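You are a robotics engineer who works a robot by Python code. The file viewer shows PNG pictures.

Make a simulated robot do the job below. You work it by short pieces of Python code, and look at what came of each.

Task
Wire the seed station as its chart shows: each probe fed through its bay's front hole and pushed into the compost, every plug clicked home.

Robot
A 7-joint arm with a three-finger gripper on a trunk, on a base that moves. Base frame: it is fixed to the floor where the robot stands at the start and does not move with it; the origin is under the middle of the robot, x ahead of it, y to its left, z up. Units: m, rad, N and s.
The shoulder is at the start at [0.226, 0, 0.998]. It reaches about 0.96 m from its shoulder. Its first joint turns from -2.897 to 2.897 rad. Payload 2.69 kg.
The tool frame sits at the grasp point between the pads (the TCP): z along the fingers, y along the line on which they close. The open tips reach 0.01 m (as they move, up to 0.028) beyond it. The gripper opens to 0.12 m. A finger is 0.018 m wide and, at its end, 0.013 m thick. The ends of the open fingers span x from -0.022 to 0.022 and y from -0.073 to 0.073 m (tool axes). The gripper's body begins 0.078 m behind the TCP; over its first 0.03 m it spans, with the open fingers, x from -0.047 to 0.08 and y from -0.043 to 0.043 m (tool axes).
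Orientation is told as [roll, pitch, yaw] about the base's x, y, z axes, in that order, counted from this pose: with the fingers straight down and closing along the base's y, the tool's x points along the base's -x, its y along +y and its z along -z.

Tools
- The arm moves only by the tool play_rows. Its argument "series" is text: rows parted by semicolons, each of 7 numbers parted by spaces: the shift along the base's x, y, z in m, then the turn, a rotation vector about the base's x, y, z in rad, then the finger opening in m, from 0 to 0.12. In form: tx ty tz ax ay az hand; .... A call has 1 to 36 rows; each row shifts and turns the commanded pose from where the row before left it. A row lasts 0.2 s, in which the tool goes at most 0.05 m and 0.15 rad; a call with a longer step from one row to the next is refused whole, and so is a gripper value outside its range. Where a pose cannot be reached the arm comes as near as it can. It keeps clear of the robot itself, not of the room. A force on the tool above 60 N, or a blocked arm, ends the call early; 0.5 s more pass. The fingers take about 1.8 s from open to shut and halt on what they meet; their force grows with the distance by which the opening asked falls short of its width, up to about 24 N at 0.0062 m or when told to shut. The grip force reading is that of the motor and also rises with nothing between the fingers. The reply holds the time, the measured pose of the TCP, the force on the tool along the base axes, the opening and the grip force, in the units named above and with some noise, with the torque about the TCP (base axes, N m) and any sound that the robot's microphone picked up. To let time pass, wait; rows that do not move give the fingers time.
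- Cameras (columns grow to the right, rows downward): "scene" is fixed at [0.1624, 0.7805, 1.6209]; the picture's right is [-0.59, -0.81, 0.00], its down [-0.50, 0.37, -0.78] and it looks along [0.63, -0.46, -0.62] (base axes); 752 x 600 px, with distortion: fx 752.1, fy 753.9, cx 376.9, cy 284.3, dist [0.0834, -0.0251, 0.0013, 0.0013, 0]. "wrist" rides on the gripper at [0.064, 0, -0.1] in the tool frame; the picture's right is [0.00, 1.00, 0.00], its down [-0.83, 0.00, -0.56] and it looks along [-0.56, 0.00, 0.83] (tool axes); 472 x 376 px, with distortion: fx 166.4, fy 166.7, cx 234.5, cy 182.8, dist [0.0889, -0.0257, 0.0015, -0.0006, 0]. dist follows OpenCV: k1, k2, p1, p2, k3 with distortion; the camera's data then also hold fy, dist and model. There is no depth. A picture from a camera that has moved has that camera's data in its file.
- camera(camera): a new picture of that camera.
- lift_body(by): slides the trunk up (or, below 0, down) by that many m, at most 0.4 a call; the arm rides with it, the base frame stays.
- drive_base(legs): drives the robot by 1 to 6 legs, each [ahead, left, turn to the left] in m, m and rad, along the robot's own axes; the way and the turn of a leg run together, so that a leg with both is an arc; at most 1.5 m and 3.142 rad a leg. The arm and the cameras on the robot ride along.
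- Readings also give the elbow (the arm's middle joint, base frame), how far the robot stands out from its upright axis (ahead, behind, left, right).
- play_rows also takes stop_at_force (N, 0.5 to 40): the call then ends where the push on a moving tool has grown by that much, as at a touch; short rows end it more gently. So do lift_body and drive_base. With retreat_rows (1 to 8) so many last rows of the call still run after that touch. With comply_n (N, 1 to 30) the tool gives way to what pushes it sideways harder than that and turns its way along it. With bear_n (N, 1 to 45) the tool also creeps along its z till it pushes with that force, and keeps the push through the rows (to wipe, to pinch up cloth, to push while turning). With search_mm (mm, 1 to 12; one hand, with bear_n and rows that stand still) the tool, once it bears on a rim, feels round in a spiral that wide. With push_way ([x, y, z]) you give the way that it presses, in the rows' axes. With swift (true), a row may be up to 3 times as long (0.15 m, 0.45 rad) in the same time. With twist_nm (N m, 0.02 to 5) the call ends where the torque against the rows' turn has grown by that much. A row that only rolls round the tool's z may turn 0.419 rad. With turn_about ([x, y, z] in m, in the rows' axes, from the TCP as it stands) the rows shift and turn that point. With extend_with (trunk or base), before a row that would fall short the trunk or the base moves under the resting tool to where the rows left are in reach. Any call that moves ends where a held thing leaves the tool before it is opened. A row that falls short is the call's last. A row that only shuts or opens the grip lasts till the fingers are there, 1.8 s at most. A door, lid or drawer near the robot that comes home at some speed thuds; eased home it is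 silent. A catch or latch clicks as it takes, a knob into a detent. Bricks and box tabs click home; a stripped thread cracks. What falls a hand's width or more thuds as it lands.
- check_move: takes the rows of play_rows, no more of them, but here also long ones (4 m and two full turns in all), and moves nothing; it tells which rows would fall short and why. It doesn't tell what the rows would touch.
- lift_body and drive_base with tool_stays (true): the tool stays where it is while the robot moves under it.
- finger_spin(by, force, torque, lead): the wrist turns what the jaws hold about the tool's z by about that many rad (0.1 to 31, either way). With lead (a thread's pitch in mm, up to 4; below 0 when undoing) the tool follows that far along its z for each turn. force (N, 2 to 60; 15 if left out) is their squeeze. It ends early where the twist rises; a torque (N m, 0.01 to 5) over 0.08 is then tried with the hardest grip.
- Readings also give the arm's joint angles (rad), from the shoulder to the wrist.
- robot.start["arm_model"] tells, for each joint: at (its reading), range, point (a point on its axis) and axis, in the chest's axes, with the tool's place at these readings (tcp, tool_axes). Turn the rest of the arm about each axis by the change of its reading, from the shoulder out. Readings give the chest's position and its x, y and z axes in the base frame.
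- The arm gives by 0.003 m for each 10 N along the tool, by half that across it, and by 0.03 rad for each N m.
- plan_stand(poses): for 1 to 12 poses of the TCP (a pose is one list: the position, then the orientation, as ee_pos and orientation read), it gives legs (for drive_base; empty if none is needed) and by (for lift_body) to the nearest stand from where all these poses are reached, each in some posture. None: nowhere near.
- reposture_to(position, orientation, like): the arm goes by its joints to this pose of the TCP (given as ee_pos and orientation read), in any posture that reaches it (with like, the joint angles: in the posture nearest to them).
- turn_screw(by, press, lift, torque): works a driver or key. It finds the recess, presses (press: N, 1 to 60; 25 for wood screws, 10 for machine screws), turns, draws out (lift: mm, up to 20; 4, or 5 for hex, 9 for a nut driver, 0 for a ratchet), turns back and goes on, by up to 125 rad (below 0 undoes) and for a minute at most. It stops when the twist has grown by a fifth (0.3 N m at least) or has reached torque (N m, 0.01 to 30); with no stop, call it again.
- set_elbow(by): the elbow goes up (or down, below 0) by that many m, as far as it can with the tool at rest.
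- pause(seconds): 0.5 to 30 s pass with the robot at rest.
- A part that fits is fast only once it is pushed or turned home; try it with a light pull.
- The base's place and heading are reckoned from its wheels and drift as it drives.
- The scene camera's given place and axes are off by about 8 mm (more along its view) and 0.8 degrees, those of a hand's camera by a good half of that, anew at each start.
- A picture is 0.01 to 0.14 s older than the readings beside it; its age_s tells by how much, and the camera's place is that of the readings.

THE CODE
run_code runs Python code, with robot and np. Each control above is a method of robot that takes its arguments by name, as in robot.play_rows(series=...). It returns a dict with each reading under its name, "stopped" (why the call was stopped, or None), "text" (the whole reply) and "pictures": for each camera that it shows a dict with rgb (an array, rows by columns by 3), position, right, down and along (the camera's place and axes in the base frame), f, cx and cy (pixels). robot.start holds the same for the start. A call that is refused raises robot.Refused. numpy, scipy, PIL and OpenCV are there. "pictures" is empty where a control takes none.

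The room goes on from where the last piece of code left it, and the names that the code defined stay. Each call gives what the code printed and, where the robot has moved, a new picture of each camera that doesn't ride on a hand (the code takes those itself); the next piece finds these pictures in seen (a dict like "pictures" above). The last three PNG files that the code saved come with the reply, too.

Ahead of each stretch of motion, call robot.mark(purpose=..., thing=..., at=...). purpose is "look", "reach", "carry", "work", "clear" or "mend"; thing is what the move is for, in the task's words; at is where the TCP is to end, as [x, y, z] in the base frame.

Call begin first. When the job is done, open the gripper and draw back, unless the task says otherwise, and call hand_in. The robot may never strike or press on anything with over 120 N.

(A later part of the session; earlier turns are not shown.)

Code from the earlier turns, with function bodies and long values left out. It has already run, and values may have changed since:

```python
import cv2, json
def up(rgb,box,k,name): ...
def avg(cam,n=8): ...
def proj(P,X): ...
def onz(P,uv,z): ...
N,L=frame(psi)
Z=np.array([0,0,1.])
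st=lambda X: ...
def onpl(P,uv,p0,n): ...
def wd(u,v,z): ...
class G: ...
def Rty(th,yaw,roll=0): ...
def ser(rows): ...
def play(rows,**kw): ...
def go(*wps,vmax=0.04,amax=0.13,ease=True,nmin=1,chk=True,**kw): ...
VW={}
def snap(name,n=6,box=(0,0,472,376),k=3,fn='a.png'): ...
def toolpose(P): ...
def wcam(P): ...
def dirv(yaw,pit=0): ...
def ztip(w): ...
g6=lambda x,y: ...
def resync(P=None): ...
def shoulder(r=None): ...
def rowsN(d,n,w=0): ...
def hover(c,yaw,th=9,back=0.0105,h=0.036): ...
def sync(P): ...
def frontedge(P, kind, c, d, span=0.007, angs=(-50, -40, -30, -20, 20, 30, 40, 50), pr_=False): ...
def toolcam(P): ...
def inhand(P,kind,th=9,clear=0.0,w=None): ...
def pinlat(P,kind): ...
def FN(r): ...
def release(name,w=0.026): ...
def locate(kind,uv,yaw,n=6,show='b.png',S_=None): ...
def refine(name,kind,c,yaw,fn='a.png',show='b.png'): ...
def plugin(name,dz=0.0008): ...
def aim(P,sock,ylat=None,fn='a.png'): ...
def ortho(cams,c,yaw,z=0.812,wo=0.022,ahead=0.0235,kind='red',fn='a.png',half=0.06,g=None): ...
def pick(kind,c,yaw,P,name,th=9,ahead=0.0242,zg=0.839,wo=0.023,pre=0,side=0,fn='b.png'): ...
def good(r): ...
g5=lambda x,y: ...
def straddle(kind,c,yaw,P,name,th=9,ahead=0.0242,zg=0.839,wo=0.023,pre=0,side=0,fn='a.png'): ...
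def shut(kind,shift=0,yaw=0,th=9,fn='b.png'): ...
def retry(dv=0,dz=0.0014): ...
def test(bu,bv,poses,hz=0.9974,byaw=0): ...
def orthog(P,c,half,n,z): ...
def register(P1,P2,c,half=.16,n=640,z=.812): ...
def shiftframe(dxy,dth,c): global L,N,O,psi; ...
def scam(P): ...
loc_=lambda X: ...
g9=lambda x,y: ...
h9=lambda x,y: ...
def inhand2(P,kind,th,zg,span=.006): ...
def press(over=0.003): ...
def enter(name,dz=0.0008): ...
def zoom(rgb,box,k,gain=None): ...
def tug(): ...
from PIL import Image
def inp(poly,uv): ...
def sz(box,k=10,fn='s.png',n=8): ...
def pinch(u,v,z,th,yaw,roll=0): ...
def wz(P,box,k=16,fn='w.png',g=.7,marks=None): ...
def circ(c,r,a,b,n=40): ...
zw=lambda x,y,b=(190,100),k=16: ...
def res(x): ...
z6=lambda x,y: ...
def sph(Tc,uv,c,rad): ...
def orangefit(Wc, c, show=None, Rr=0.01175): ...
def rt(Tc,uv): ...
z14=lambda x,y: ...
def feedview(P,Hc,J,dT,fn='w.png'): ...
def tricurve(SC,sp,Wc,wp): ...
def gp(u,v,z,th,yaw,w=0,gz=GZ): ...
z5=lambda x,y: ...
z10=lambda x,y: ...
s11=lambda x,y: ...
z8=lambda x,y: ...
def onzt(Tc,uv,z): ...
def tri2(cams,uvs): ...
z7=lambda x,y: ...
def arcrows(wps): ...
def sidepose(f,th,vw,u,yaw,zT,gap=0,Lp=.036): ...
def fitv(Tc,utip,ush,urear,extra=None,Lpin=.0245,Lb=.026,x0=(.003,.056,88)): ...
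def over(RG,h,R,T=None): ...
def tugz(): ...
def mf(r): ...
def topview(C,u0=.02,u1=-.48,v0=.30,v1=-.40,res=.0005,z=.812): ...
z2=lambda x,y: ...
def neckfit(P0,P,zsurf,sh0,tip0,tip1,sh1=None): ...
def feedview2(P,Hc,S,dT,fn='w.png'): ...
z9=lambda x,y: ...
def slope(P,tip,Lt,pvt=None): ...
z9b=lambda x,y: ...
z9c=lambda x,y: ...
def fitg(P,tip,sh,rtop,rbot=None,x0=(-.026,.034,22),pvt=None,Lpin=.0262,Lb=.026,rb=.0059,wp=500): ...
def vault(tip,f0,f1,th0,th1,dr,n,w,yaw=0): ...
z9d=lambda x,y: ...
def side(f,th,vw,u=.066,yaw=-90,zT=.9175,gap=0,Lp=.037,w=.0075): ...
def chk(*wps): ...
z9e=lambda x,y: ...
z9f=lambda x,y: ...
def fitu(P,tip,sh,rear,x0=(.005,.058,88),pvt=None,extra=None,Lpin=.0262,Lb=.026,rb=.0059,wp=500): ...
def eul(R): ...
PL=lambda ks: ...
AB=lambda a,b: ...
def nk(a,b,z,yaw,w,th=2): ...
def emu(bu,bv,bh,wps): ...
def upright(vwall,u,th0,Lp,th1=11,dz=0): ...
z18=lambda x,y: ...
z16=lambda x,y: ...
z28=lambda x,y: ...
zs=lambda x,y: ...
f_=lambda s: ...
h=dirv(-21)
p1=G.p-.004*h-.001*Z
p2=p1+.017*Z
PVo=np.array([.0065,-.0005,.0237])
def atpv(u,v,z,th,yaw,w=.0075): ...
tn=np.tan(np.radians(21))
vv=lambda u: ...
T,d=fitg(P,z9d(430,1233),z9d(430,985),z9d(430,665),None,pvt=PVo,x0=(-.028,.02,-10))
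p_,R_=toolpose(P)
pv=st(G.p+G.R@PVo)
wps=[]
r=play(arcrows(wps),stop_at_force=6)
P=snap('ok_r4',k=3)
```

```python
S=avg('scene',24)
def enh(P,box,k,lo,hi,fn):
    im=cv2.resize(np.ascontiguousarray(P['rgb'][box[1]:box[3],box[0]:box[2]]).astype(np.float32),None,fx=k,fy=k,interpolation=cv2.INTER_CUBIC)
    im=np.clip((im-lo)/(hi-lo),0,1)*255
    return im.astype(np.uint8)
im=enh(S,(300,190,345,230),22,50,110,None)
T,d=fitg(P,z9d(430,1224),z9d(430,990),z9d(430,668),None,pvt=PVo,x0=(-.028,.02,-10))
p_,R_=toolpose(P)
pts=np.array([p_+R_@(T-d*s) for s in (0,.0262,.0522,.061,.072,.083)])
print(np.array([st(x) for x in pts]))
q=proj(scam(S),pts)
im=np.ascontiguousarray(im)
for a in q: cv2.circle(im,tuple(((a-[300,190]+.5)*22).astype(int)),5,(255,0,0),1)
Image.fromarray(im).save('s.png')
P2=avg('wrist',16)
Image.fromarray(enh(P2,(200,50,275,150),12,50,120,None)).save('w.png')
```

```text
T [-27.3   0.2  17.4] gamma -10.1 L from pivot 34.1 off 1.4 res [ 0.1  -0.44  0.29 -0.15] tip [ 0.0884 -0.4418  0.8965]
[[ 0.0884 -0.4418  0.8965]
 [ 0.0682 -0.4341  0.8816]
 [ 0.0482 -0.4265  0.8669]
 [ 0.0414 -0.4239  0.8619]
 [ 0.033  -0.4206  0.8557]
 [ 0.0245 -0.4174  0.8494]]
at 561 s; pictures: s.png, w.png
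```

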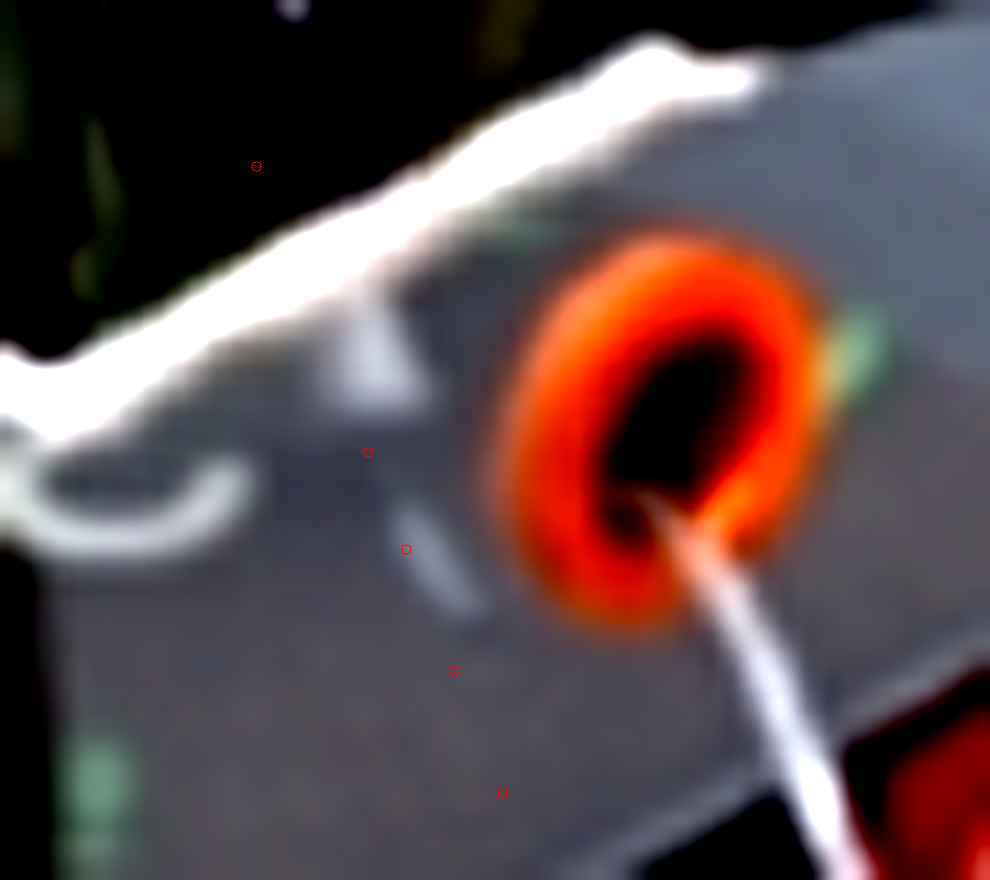

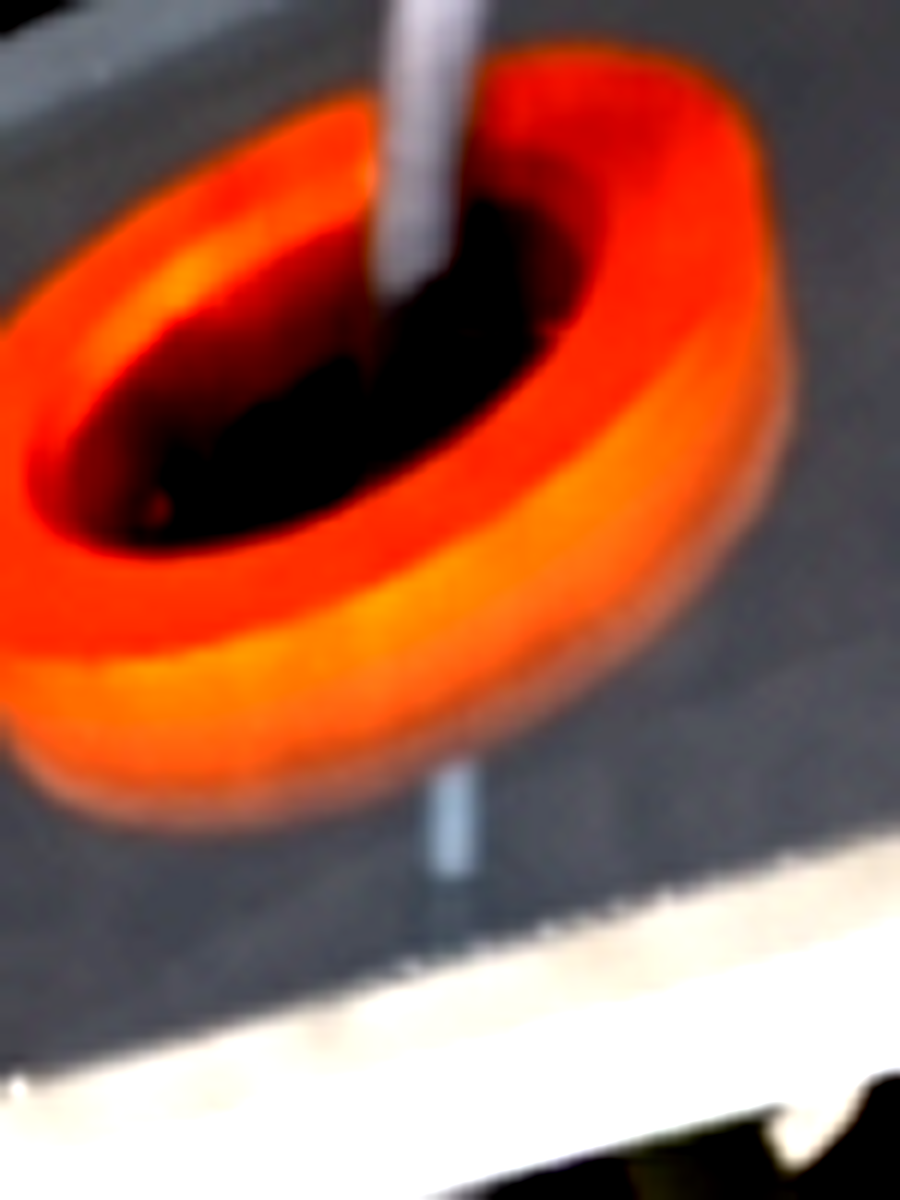

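```python
Sc=scam(S)
Image.fromarray(cv2.resize(np.ascontiguousarray(S['rgb'][0:240,330:530]).astype(np.uint8),None,fx=5,fy=5,interpolation=cv2.INTER_CUBIC)).save('s.png')
up(VW['ok_r2']['rgb'],(0,100,236,376),4,'a.png')
```

```text
at 561 s; pictures: s.png, a.png
```

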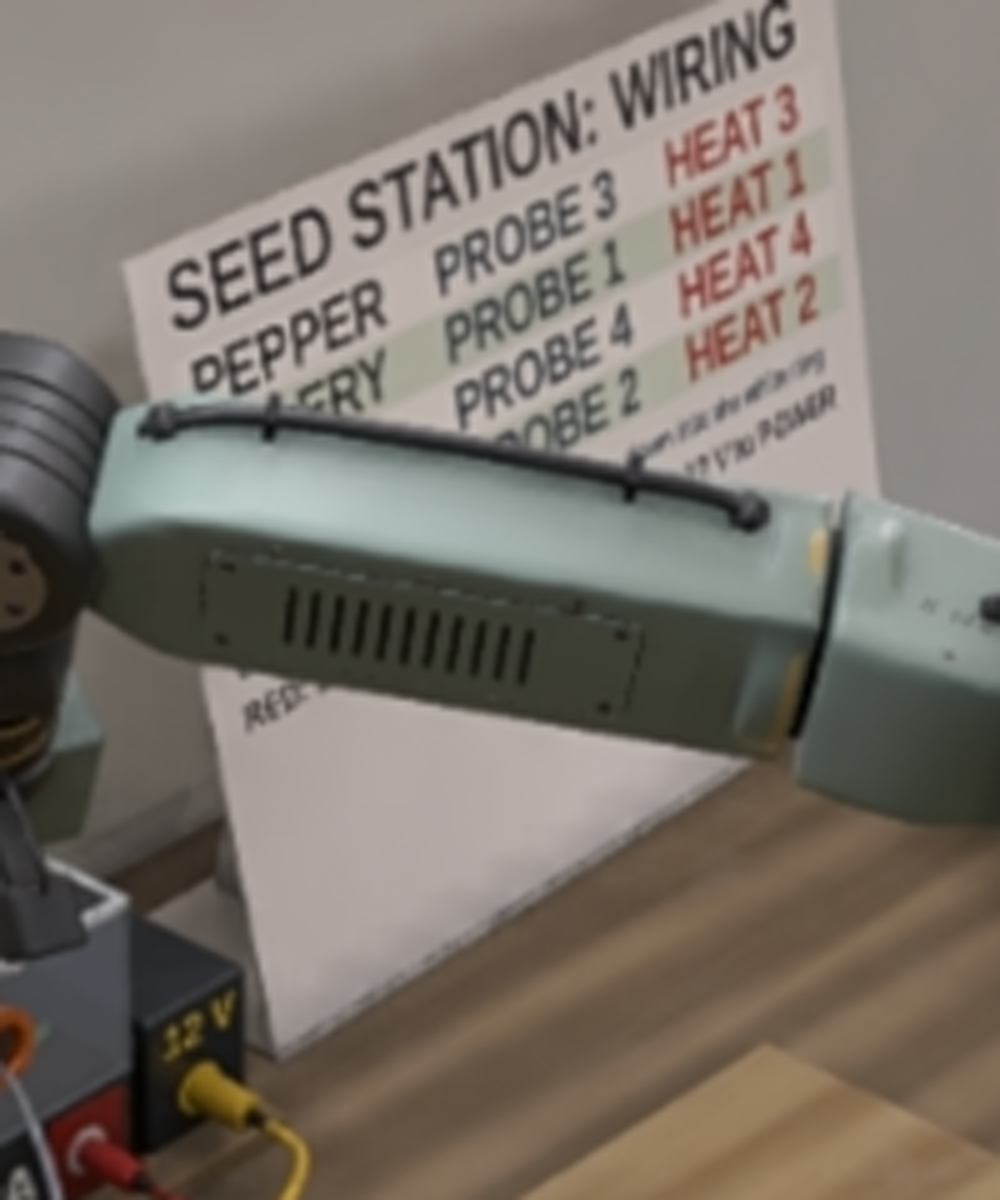

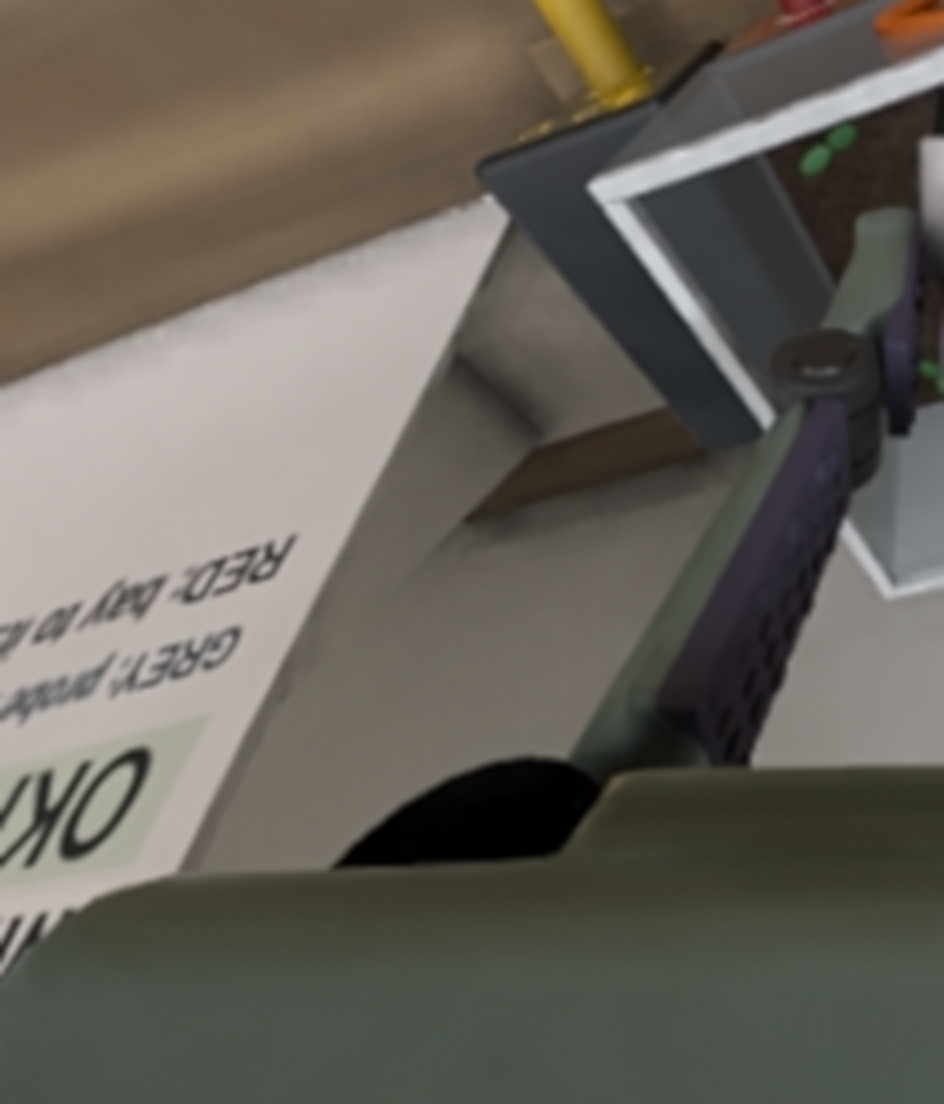

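```python
Wc=wcam(VW['ok_r2'])
B0=tri2([Sc,Wc],[zw(277,1060,(330,0),5),zw(492,195,(0,100),4)]);print('bottom',st(B0))
B1=tri2([Sc,Wc],[zw(247,730,(330,0),5),zw(295,540,(0,100),4)]);print('RED',st(B1))
vb=st(B0)[1]
print('top',st(onpl(Sc,zw(122,265,(330,0),5),wd(0,vb,0),L)))
print('mid',st(onpl(Sc,zw(200,675,(330,0),5),wd(0,vb,0),L)))
am=robot.start['arm_model'];print(am)
```

```text
bottom [ 0.0218 -0.5862  0.8028]
RED [ 0.0504 -0.5928  0.9273]
top [ 0.1042 -0.5862  1.0892]
mid [ 0.0679 -0.5862  0.9456]
{'at': [0.54489, 2.16002, -0.84003, 1.7764, -0.7559, 2.00992, -1.4844], 'range': [[-2.86234, 2.86234], [-1.15192, 2.16421], [-2.56563, 2.56563], [0.03491, 2.56563], [-2.86234, 2.86234], [-2.00713, 2.00713], [-3.00197, 3.00197]], 'point': [[0.1, 0.0, 0.1], [0.1, 0.0, 0.0], [0.1768, -0.0465, 0.06], [0.3584, -0.1259, 0.2196], [0.3745, -0.0312, 0.2923], [0.3554, 0.1891, 0.3975], [0.3554, 0.1894, 0.3275]], 'axis': [[0.0, 0.0, -1.0], [-0.5184, -0.8552, 0.0], [0.711, -0.431, 0.5557], [-0.6998, -0.3562, 0.6191], [-0.0778, 0.8996, 0.4297], [-0.9963, -0.0859, -0.0004], [0.0, 0.005, -1.0]], 'slides': [False, False, False, False, False, False, False], 'tcp': [0.3554, 0.1902, 0.1621], 'tool_axes': [[-1.0, 0.0003, 0.0], [0.0003, 1.0, 0.005], [0.0, 0.005, -1.0]]}
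at 561 s; pictures: none, as the robot has not moved
```

```python
pv=st(G.p+G.R@PVo);print(pv)
robot.mark(purpose='mend',thing='OKRA probe',at=atpv(.068,-.434,.8715,30,-21)[0].tolist())
wps=[]
for s in np.linspace(0,1,7)[1:]:
    s2=1-(1-s)**2
    wps.append(atpv(pv[0]+(.068-pv[0])*s2,pv[1]+(-.434-pv[1])*s2,pv[2]+(.8715-pv[2])*s,25+5*s2,-21))
r=play(arcrows(wps),stop_at_force=8)
P=snap('ok_r5',k=3)
wz(P,(190,60,290,200),9);
```

```text
[ 0.063 -0.433  0.875]
t 562.6 st [ 0.0625 -0.4301  0.8972] err [-0.1  1.3  1.9] rerr [-0.1 -0.1 -0.3] F [ 0.5 -1.4  2.5] w 0.011 10.6 elb [-0.35 -0.58  1.06] q [ 0.95  1.74 -1.48  1.59  1.3  -1.38  1.05] stop: None
   >> joints allow a turn about the tool's z of: [2.443, -4.014]
at 563 s; pictures: scene, a.png, w.png
```

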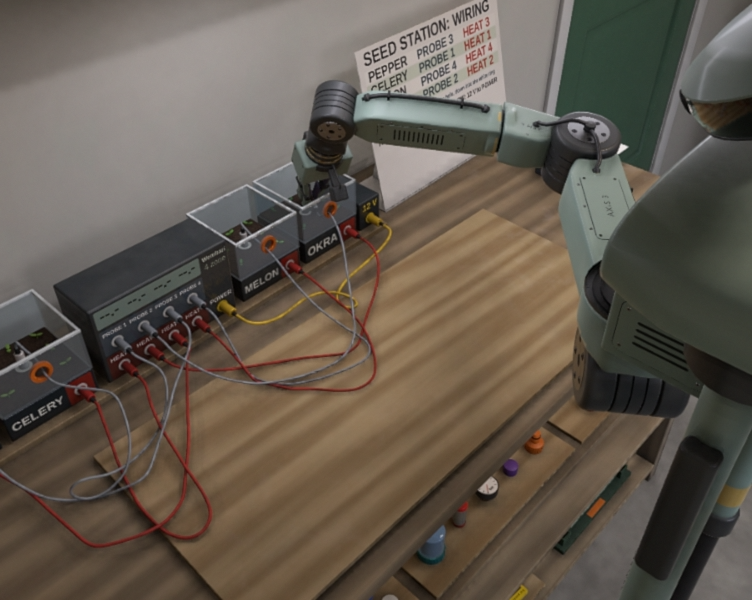

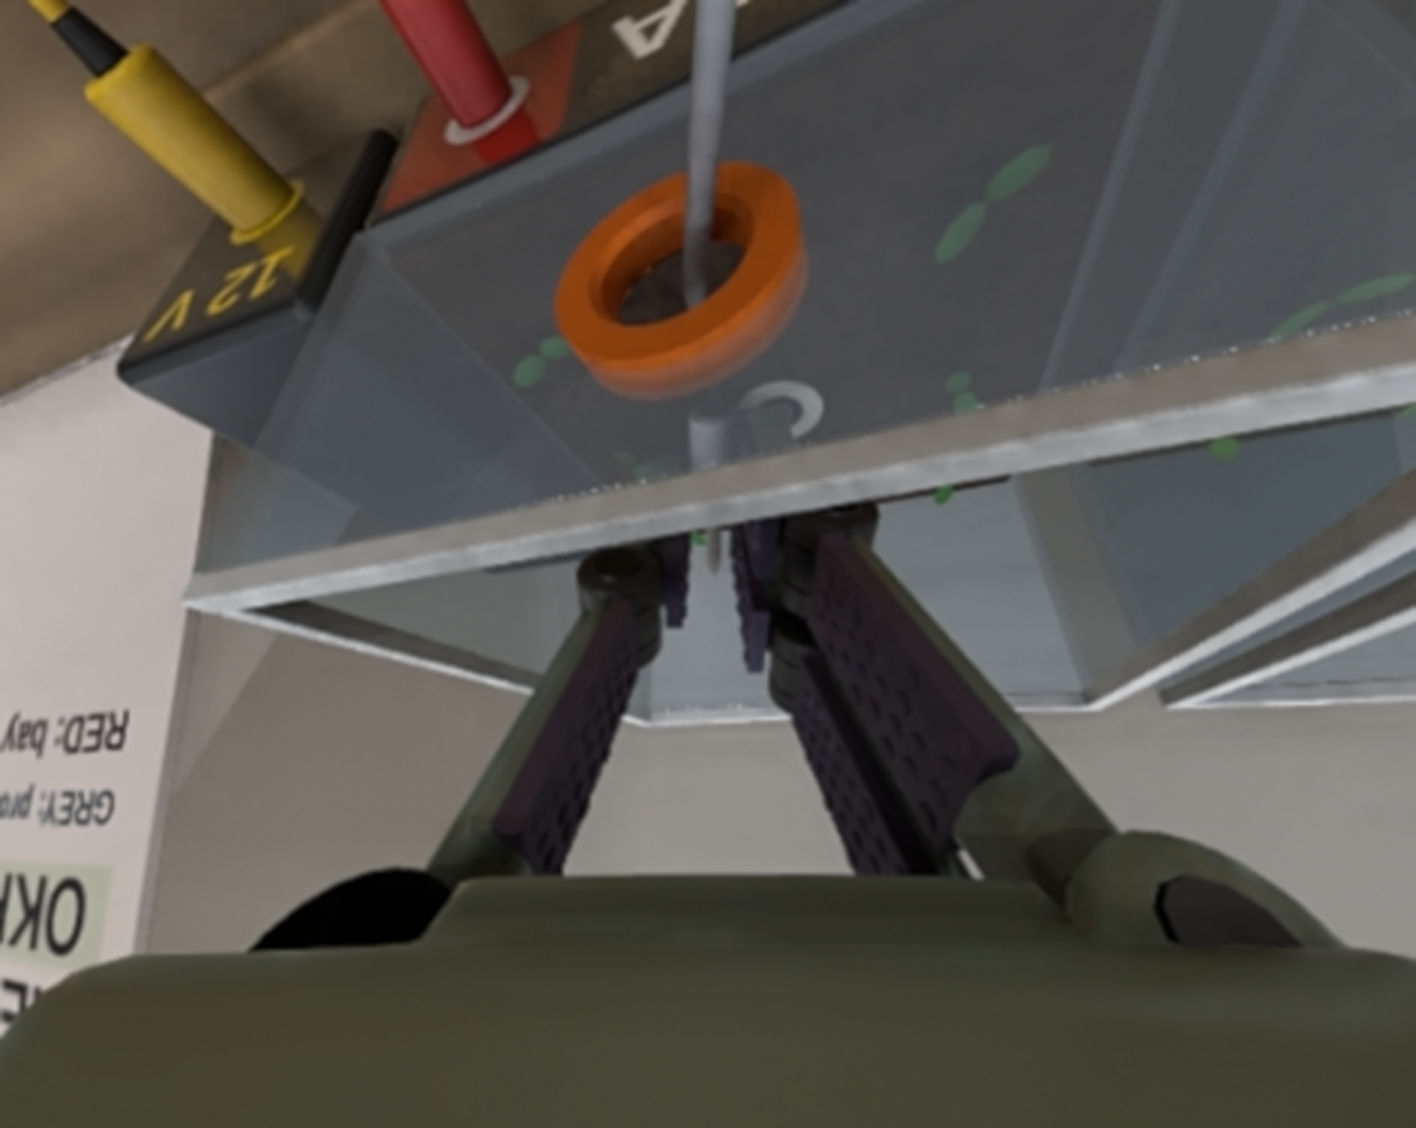

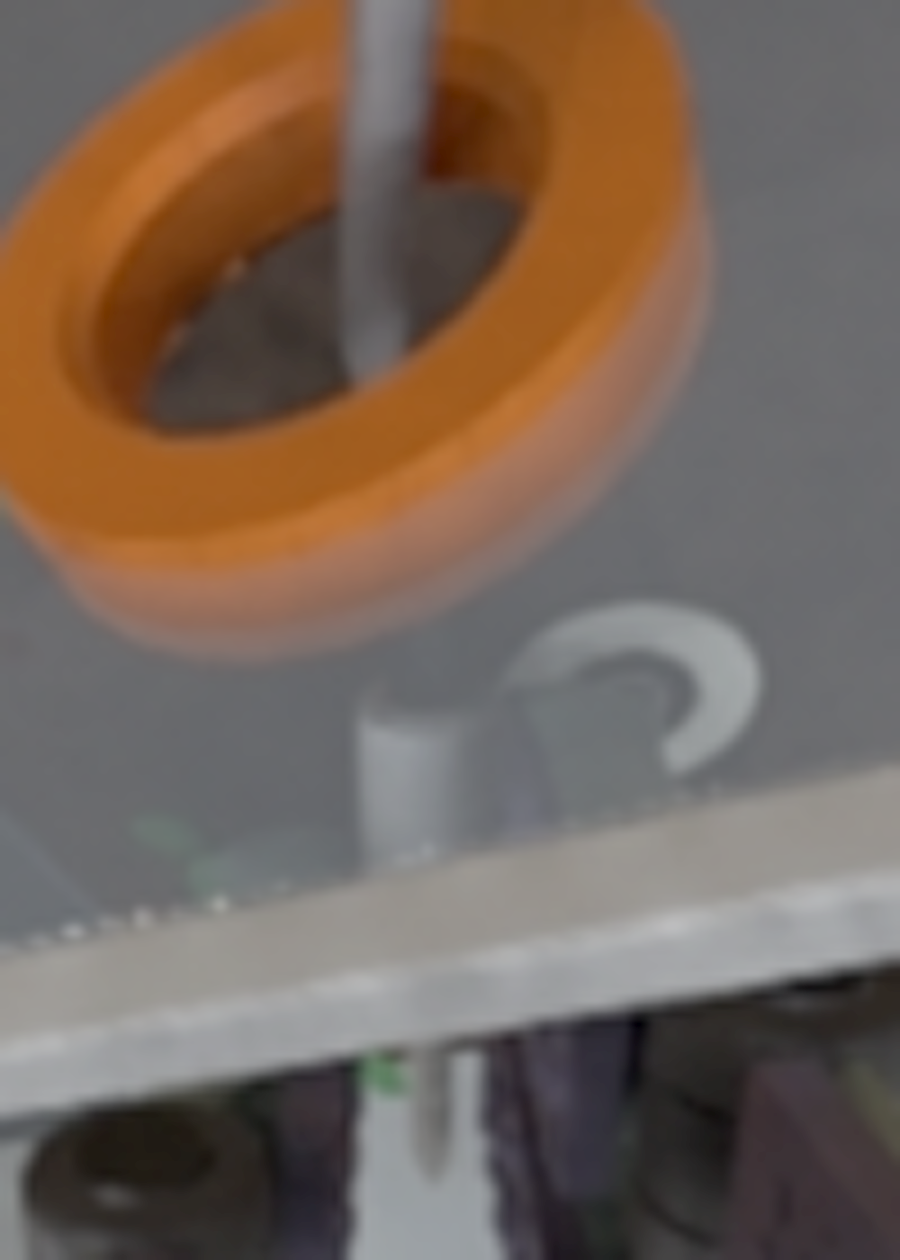

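```python
T,d=fitg(P,z9d(432,1183),None,z9d(425,722),None,pvt=PVo,x0=(-.028,.02,0))
p_,R_=toolpose(P)
print(np.array([st(p_+R_@(T-d*s)) for s in (0,.0262,.0522,.061)]), st(p_+R_@PVo))
robot.mark(purpose='mend',thing='OKRA probe',at=(G.p-.0045*Z).tolist())
r=play([[0,0,-.0015,0,0,0,.0075]]*3,stop_at_force=5)
P=snap('ok_r6',k=3,fn=None)
wz(P,(190,60,290,200),9);
```

```text
T [-29.1   0.7  26.6] gamma 4.7 L from pivot 35.8 off 1.7 res [0. 0. 0.] tip [ 0.0982 -0.4438  0.8882]
[[ 0.0982 -0.4438  0.8882]
 [ 0.0761 -0.4352  0.877 ]
 [ 0.0543 -0.4267  0.8658]
 [ 0.0468 -0.4239  0.862 ]] [ 0.0677 -0.4332  0.8729]
t 563.8 st [ 0.0624 -0.43    0.8971] err [0. 0. 0.] rerr [0. 0. 0.] F [ 1.8 -0.4  2.3] w 0.011 10.3 elb [-0.35 -0.58  1.06] q [ 0.95  1.74 -1.48  1.59  1.29 -1.38  1.05] stop: stopped in row 3: the force on the tool changed by as much as was asked; the commanded pose now lies on the row's line, as far along as the tool got
   >> joints allow a turn about the tool's z of: [2.443, -4.014]
   >> stopped in row 3: the force on the tool changed by as much as was asked; the commanded pose now lies on the row's line, as far along as the tool got
at 564 s; pictures: scene, w.png
```

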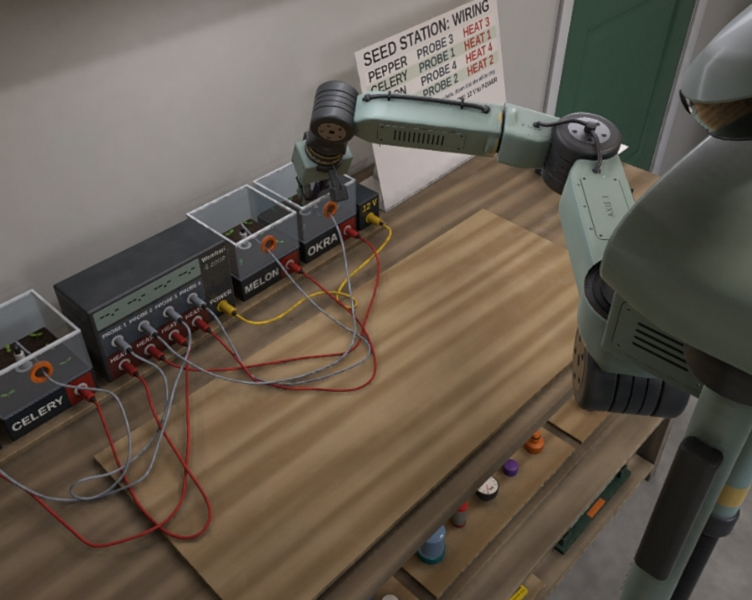

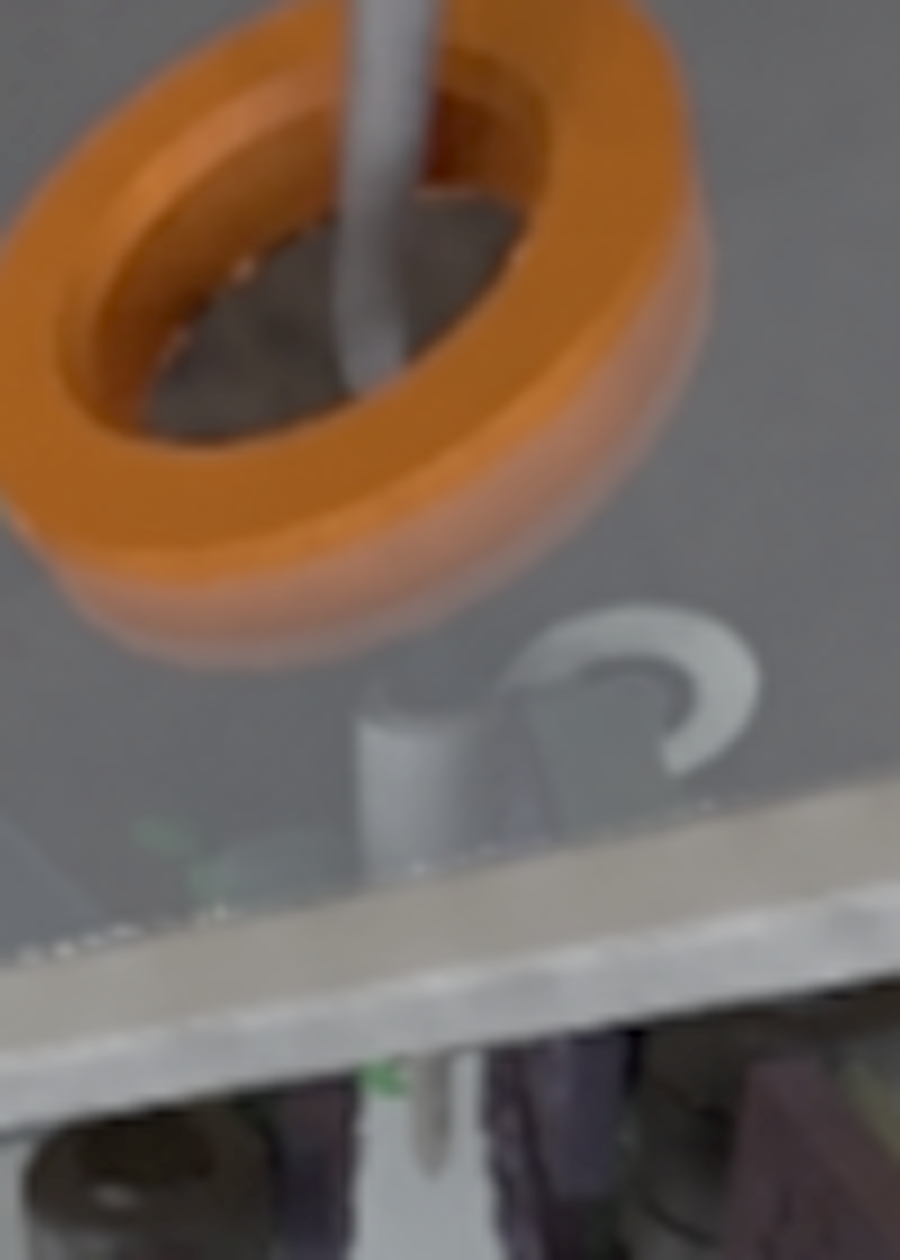

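```python
T,d=fitg(P,z9d(432,1180),None,z9d(425,728),None,pvt=PVo,x0=(-.028,.02,0))
print('room wall',st(onz(wcam(VW['ok_r2']),zw(465,520,(0,100),4),.802)),st(onz(wcam(VW['ok_r2']),zw(700,455,(0,100),4),.802)))
# left rim inner edge from earlier view
for px in ((1058,240),(1040,640)): print(st(onz(wcam(VW['ok_r2']),zw(*px,(0,0),3),.9265)))
PVr=PVo.copy()
gam=np.degrees(np.arctan2(d[2],-d[0]));Lp=(T-PVr)@d;th0=gam-38.5;print(gam,Lp,th0)
VWALL=-.355
W1=atpv(.068,-.429,.895,14,-12);W2=atpv(.067,-.419,.915,0,22);W3=atpv(.066,-.405,.932,-13,60)
W4=side(38.5,th0,VWALL,u=.064,yaw=90,gap=.007,zT=.9185,Lp=Lp)
print(chk(W1,W2,W3,W4))
print(chk(W1,W2,W3,W4,side(72,11,VWALL,u=.064,yaw=90,zT=.917,Lp=Lp),(wd(.0655,-.418,.89),Rty(3,90),0)))
for w in (W1,W2,W3,W4): print('tip',st(w[0]+w[1]@T),'wrist',st(w[0]+w[1]@np.array([0,0,-.2354])))
```

```text
T [-29.2   0.7  27.3] gamma 5.8 L from pivot 36.1 off 1.7 res [ 0. -0.  0.] tip [ 0.0986 -0.4439  0.8876]
room wall [ 0.16   -0.7314  0.802 ] [ 0.1624 -0.5995  0.802 ]
[ 0.007  -0.3547  0.9265]
[ 0.1126 -0.355   0.9265]
5.799721818849191 0.0358905932130856 -32.70027818115081
every row is in reach
every row is in reach
tip [ 0.103  -0.4352  0.9001] wrist [ 0.013  -0.4168  1.148 ]
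tip [ 0.0997 -0.4045  0.9114] wrist [ 0.0728 -0.4161  1.1741]
tip [ 0.0819 -0.375   0.9204] wrist [ 0.0979 -0.3488  1.183 ]
tip [ 0.0628 -0.362   0.9185] wrist [ 0.0635 -0.2446  1.1554]
at 564 s; pictures: scene
```

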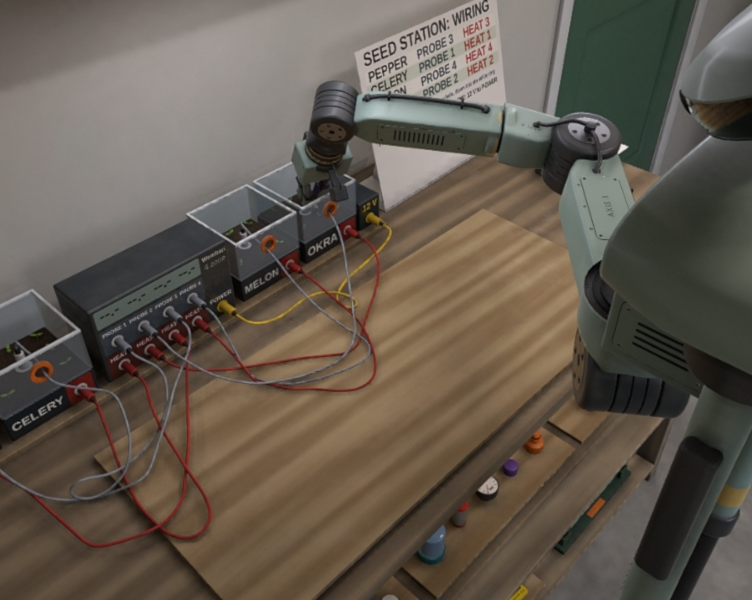

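```python
W1=atpv(.067,-.429,.895,15,-10);W2=atpv(.064,-.419,.915,2,26);W3=atpv(.062,-.405,.932,-10,66)
robot.mark(purpose='carry',thing='OKRA probe',at=W4[0].tolist())
r=go(W1,W2,W3,W4,vmax=.012,amax=.13,stop_at_force=7)
P=snap('ok_r7',k=3)
wz(P,(190,100,290,230),9);
```

```text
t 568.7 st [ 0.0645 -0.3729  0.9554] err [ 1.2 -0.9 -1.9] rerr [-0.3  0.2  0.2] F [ 0.3 -0.6 -0.3] w 0.011 10.3 elb [-0.26 -0.41  1.11] q [ 0.38  1.9  -1.71  0.94  1.4  -1.93 -1.14] stop: None
   >> joints allow a turn about the tool's z of: [4.014, -1.745]
at 569 s; pictures: scene, a.png, w.png
```

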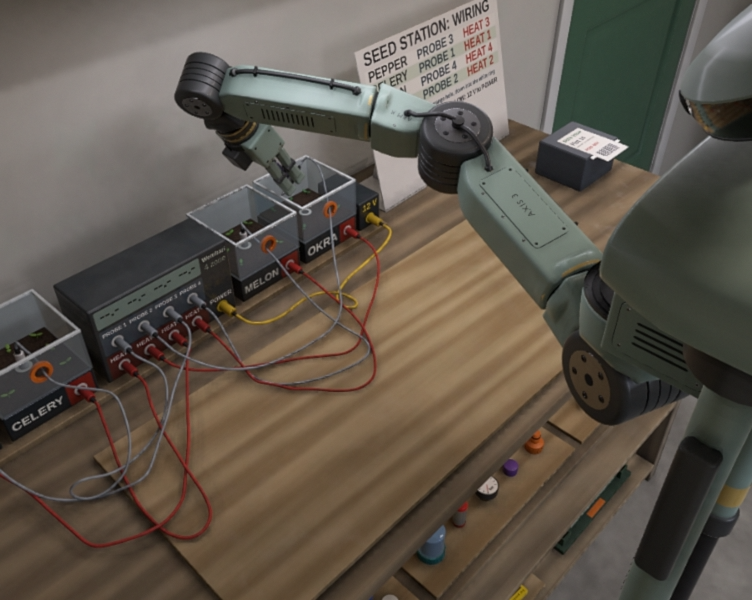

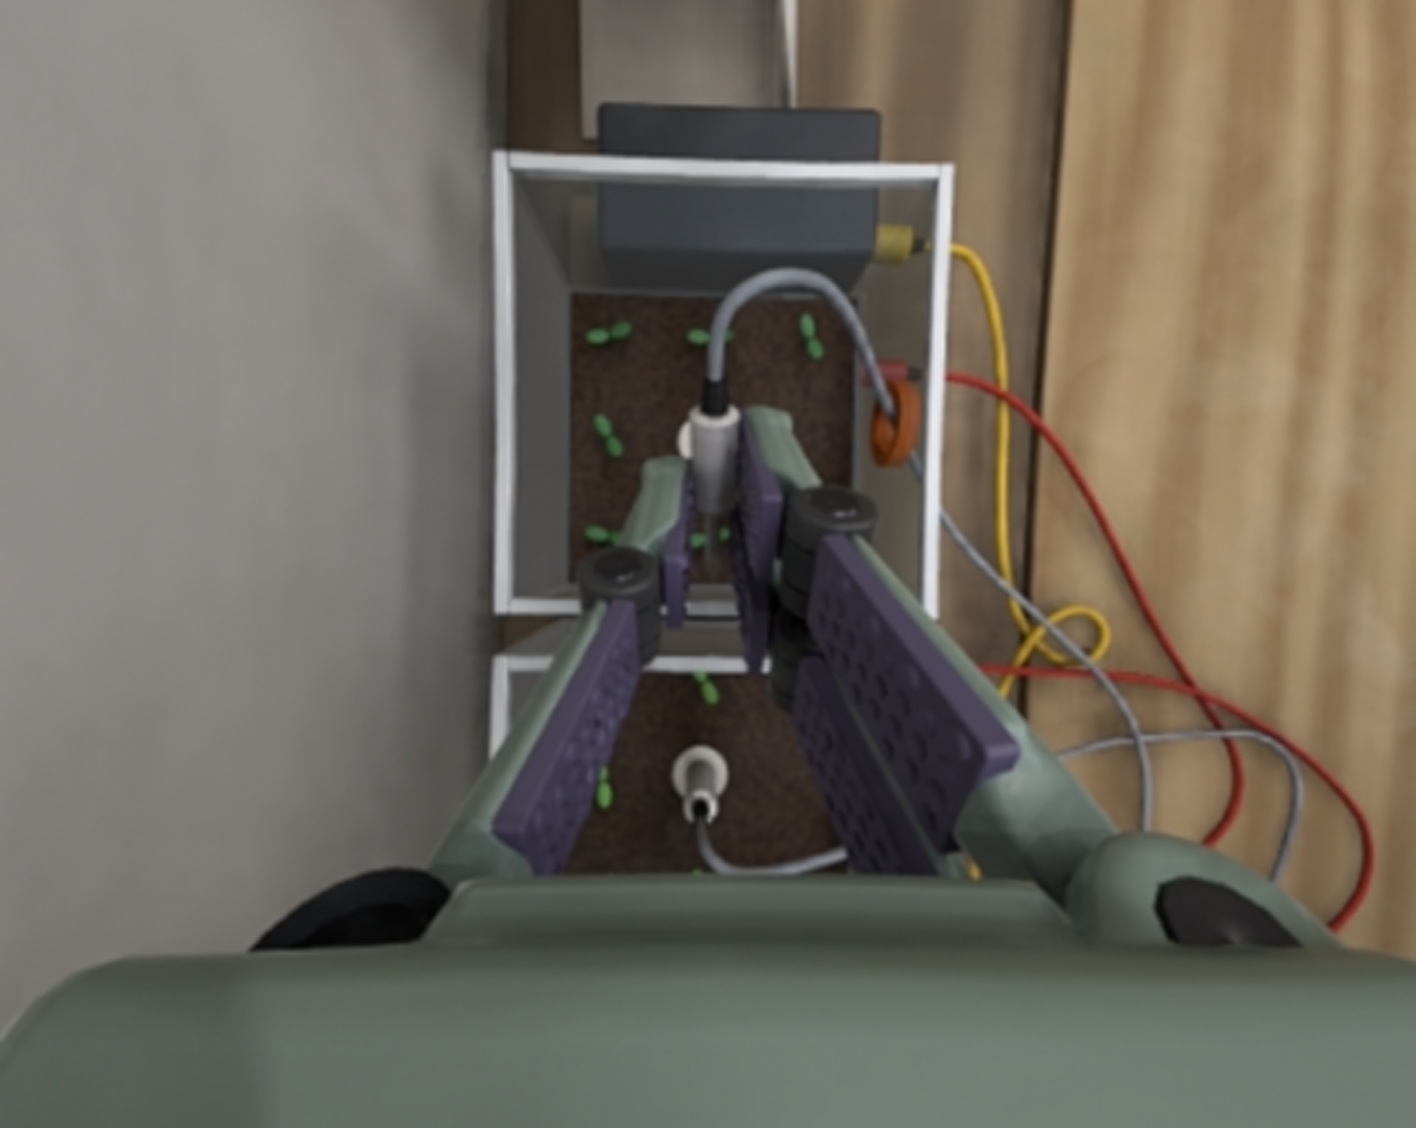

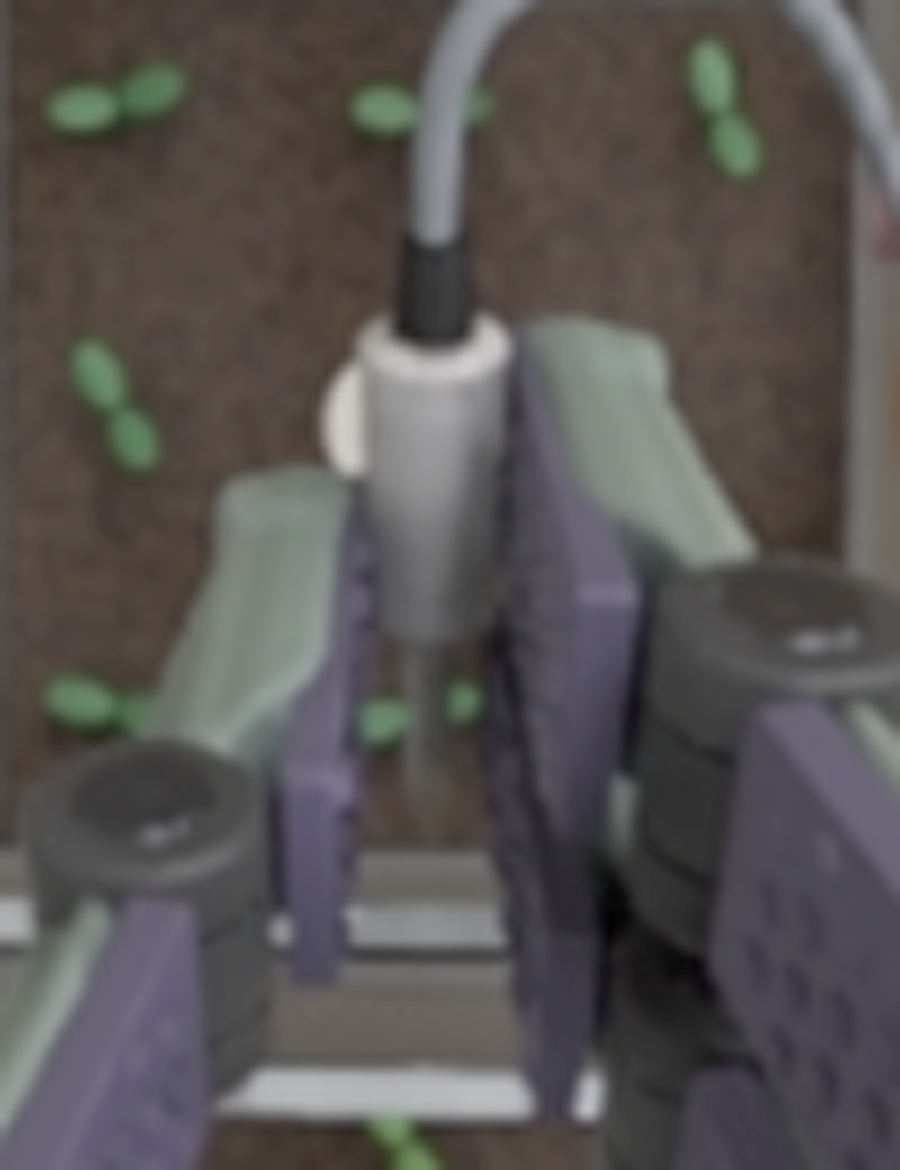

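```python
T,d=fitg(P,z9e(425,834),z9e(430,642),z9e(433,385),z9e(433,312),pvt=PVo,x0=(-.028,.02,0))
print('rim',st(onz(wcam(P),z9e(430,903),.9265)),st(onz(wcam(P),z9e(430,947),.9265)))
T2,d2=fitg(P,z9e(425,834),z9e(430,642),z9e(433,385),z9e(433,312),pvt=PVo,x0=(-.028,.02,0),wp=50)
Image.fromarray(enh(P,(222,165,252,210),20,40,130,None)).save('w.png')
```

```text
T [-30.2   0.   27.2] gamma 5.2 L from pivot 36.8 off 0.1 res [-0.63  1.12 -0.87  0.41  0.06] tip [ 0.0642 -0.3633  0.9173]
rim [ 0.064  -0.3567  0.9265] [ 0.064  -0.3524  0.9265]
T [-30.5   0.   27.6] gamma 4.9 L from pivot 37.2 off 0.7 res [-0.64  1.04 -0.9   0.51  0.04] tip [ 0.0642 -0.3633  0.9168]
at 569 s; pictures: w.png
```

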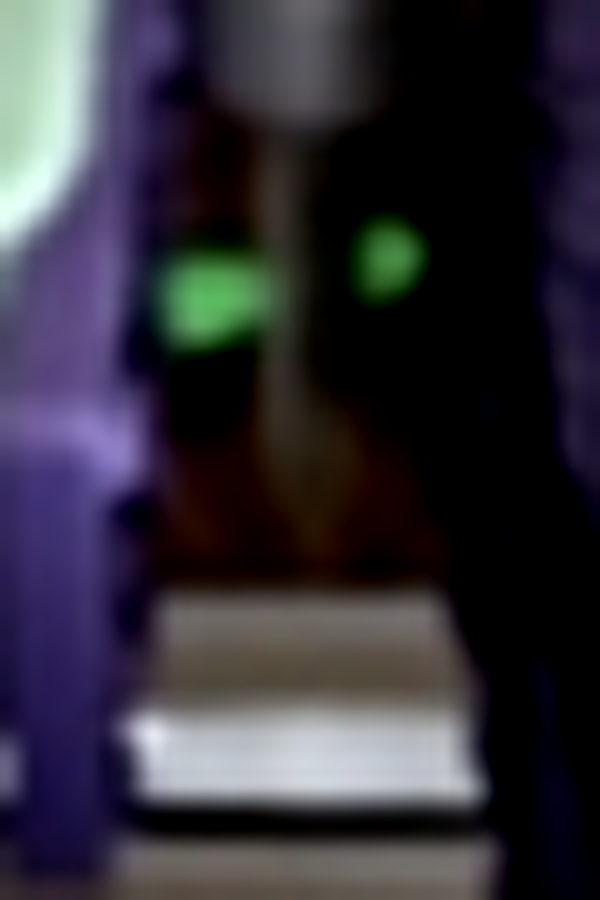

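```python
def uprightL(vwall,u,th0,Lp,th1=11,dz=0):
    vt=vwall-.0004;vw=vt+.0015
    wps=[side(38.3,th0,vt,u=u,yaw=90,zT=.9178+dz,Lp=Lp,gap=g_) for g_ in (.003,.001,0)]
    for s in np.linspace(0,1,14)[1:]:
        wps.append(side(38.3+33.7*s**1.15,th0+(th1-th0)*s**.9,vw-.0015*max(0,1-5*s),u=u,yaw=90,zT=.9178+dz-.002*s,Lp=Lp))
    return wps
wps=uprightL(-.3563,.064,th0,.0365,dz=.0012)
rows=arcrows(wps);print(np.round(rows[:4],4));print(robot.check_move(series=ser(rows))['text'][:200])
robot.mark(purpose='work',thing='OKRA probe',at=wps[-1][0].tolist())
r=play(rows,stop_at_force=10)
P=snap('ok_r8',k=3)
wz(P,(190,100,290,230),9);
```

```text
[[-0.0003  0.0017  0.0008  0.      0.      0.      0.0075]
 [-0.0004  0.002   0.      0.      0.      0.      0.0075]
 [-0.0002  0.001   0.      0.      0.      0.      0.0075]
 [ 0.     -0.      0.0021  0.0744  0.0149  0.      0.0075]]
every row is in reach
t 572.3 st [ 0.0642 -0.3667  0.9762] err [ 1.1 -2.  -0. ] rerr [-0.7  0.   0.1] F [ 0.3 -2.5 -0.7] w 0.011 11.0 elb [-0.27 -0.46  1.09] q [ 0.56  1.8  -1.33  0.79  1.75 -1.85 -1.25] stop: None
   >> joints allow a turn about the tool's z of: [4.363, -1.745]
at 572 s; pictures: scene, a.png, w.png
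```

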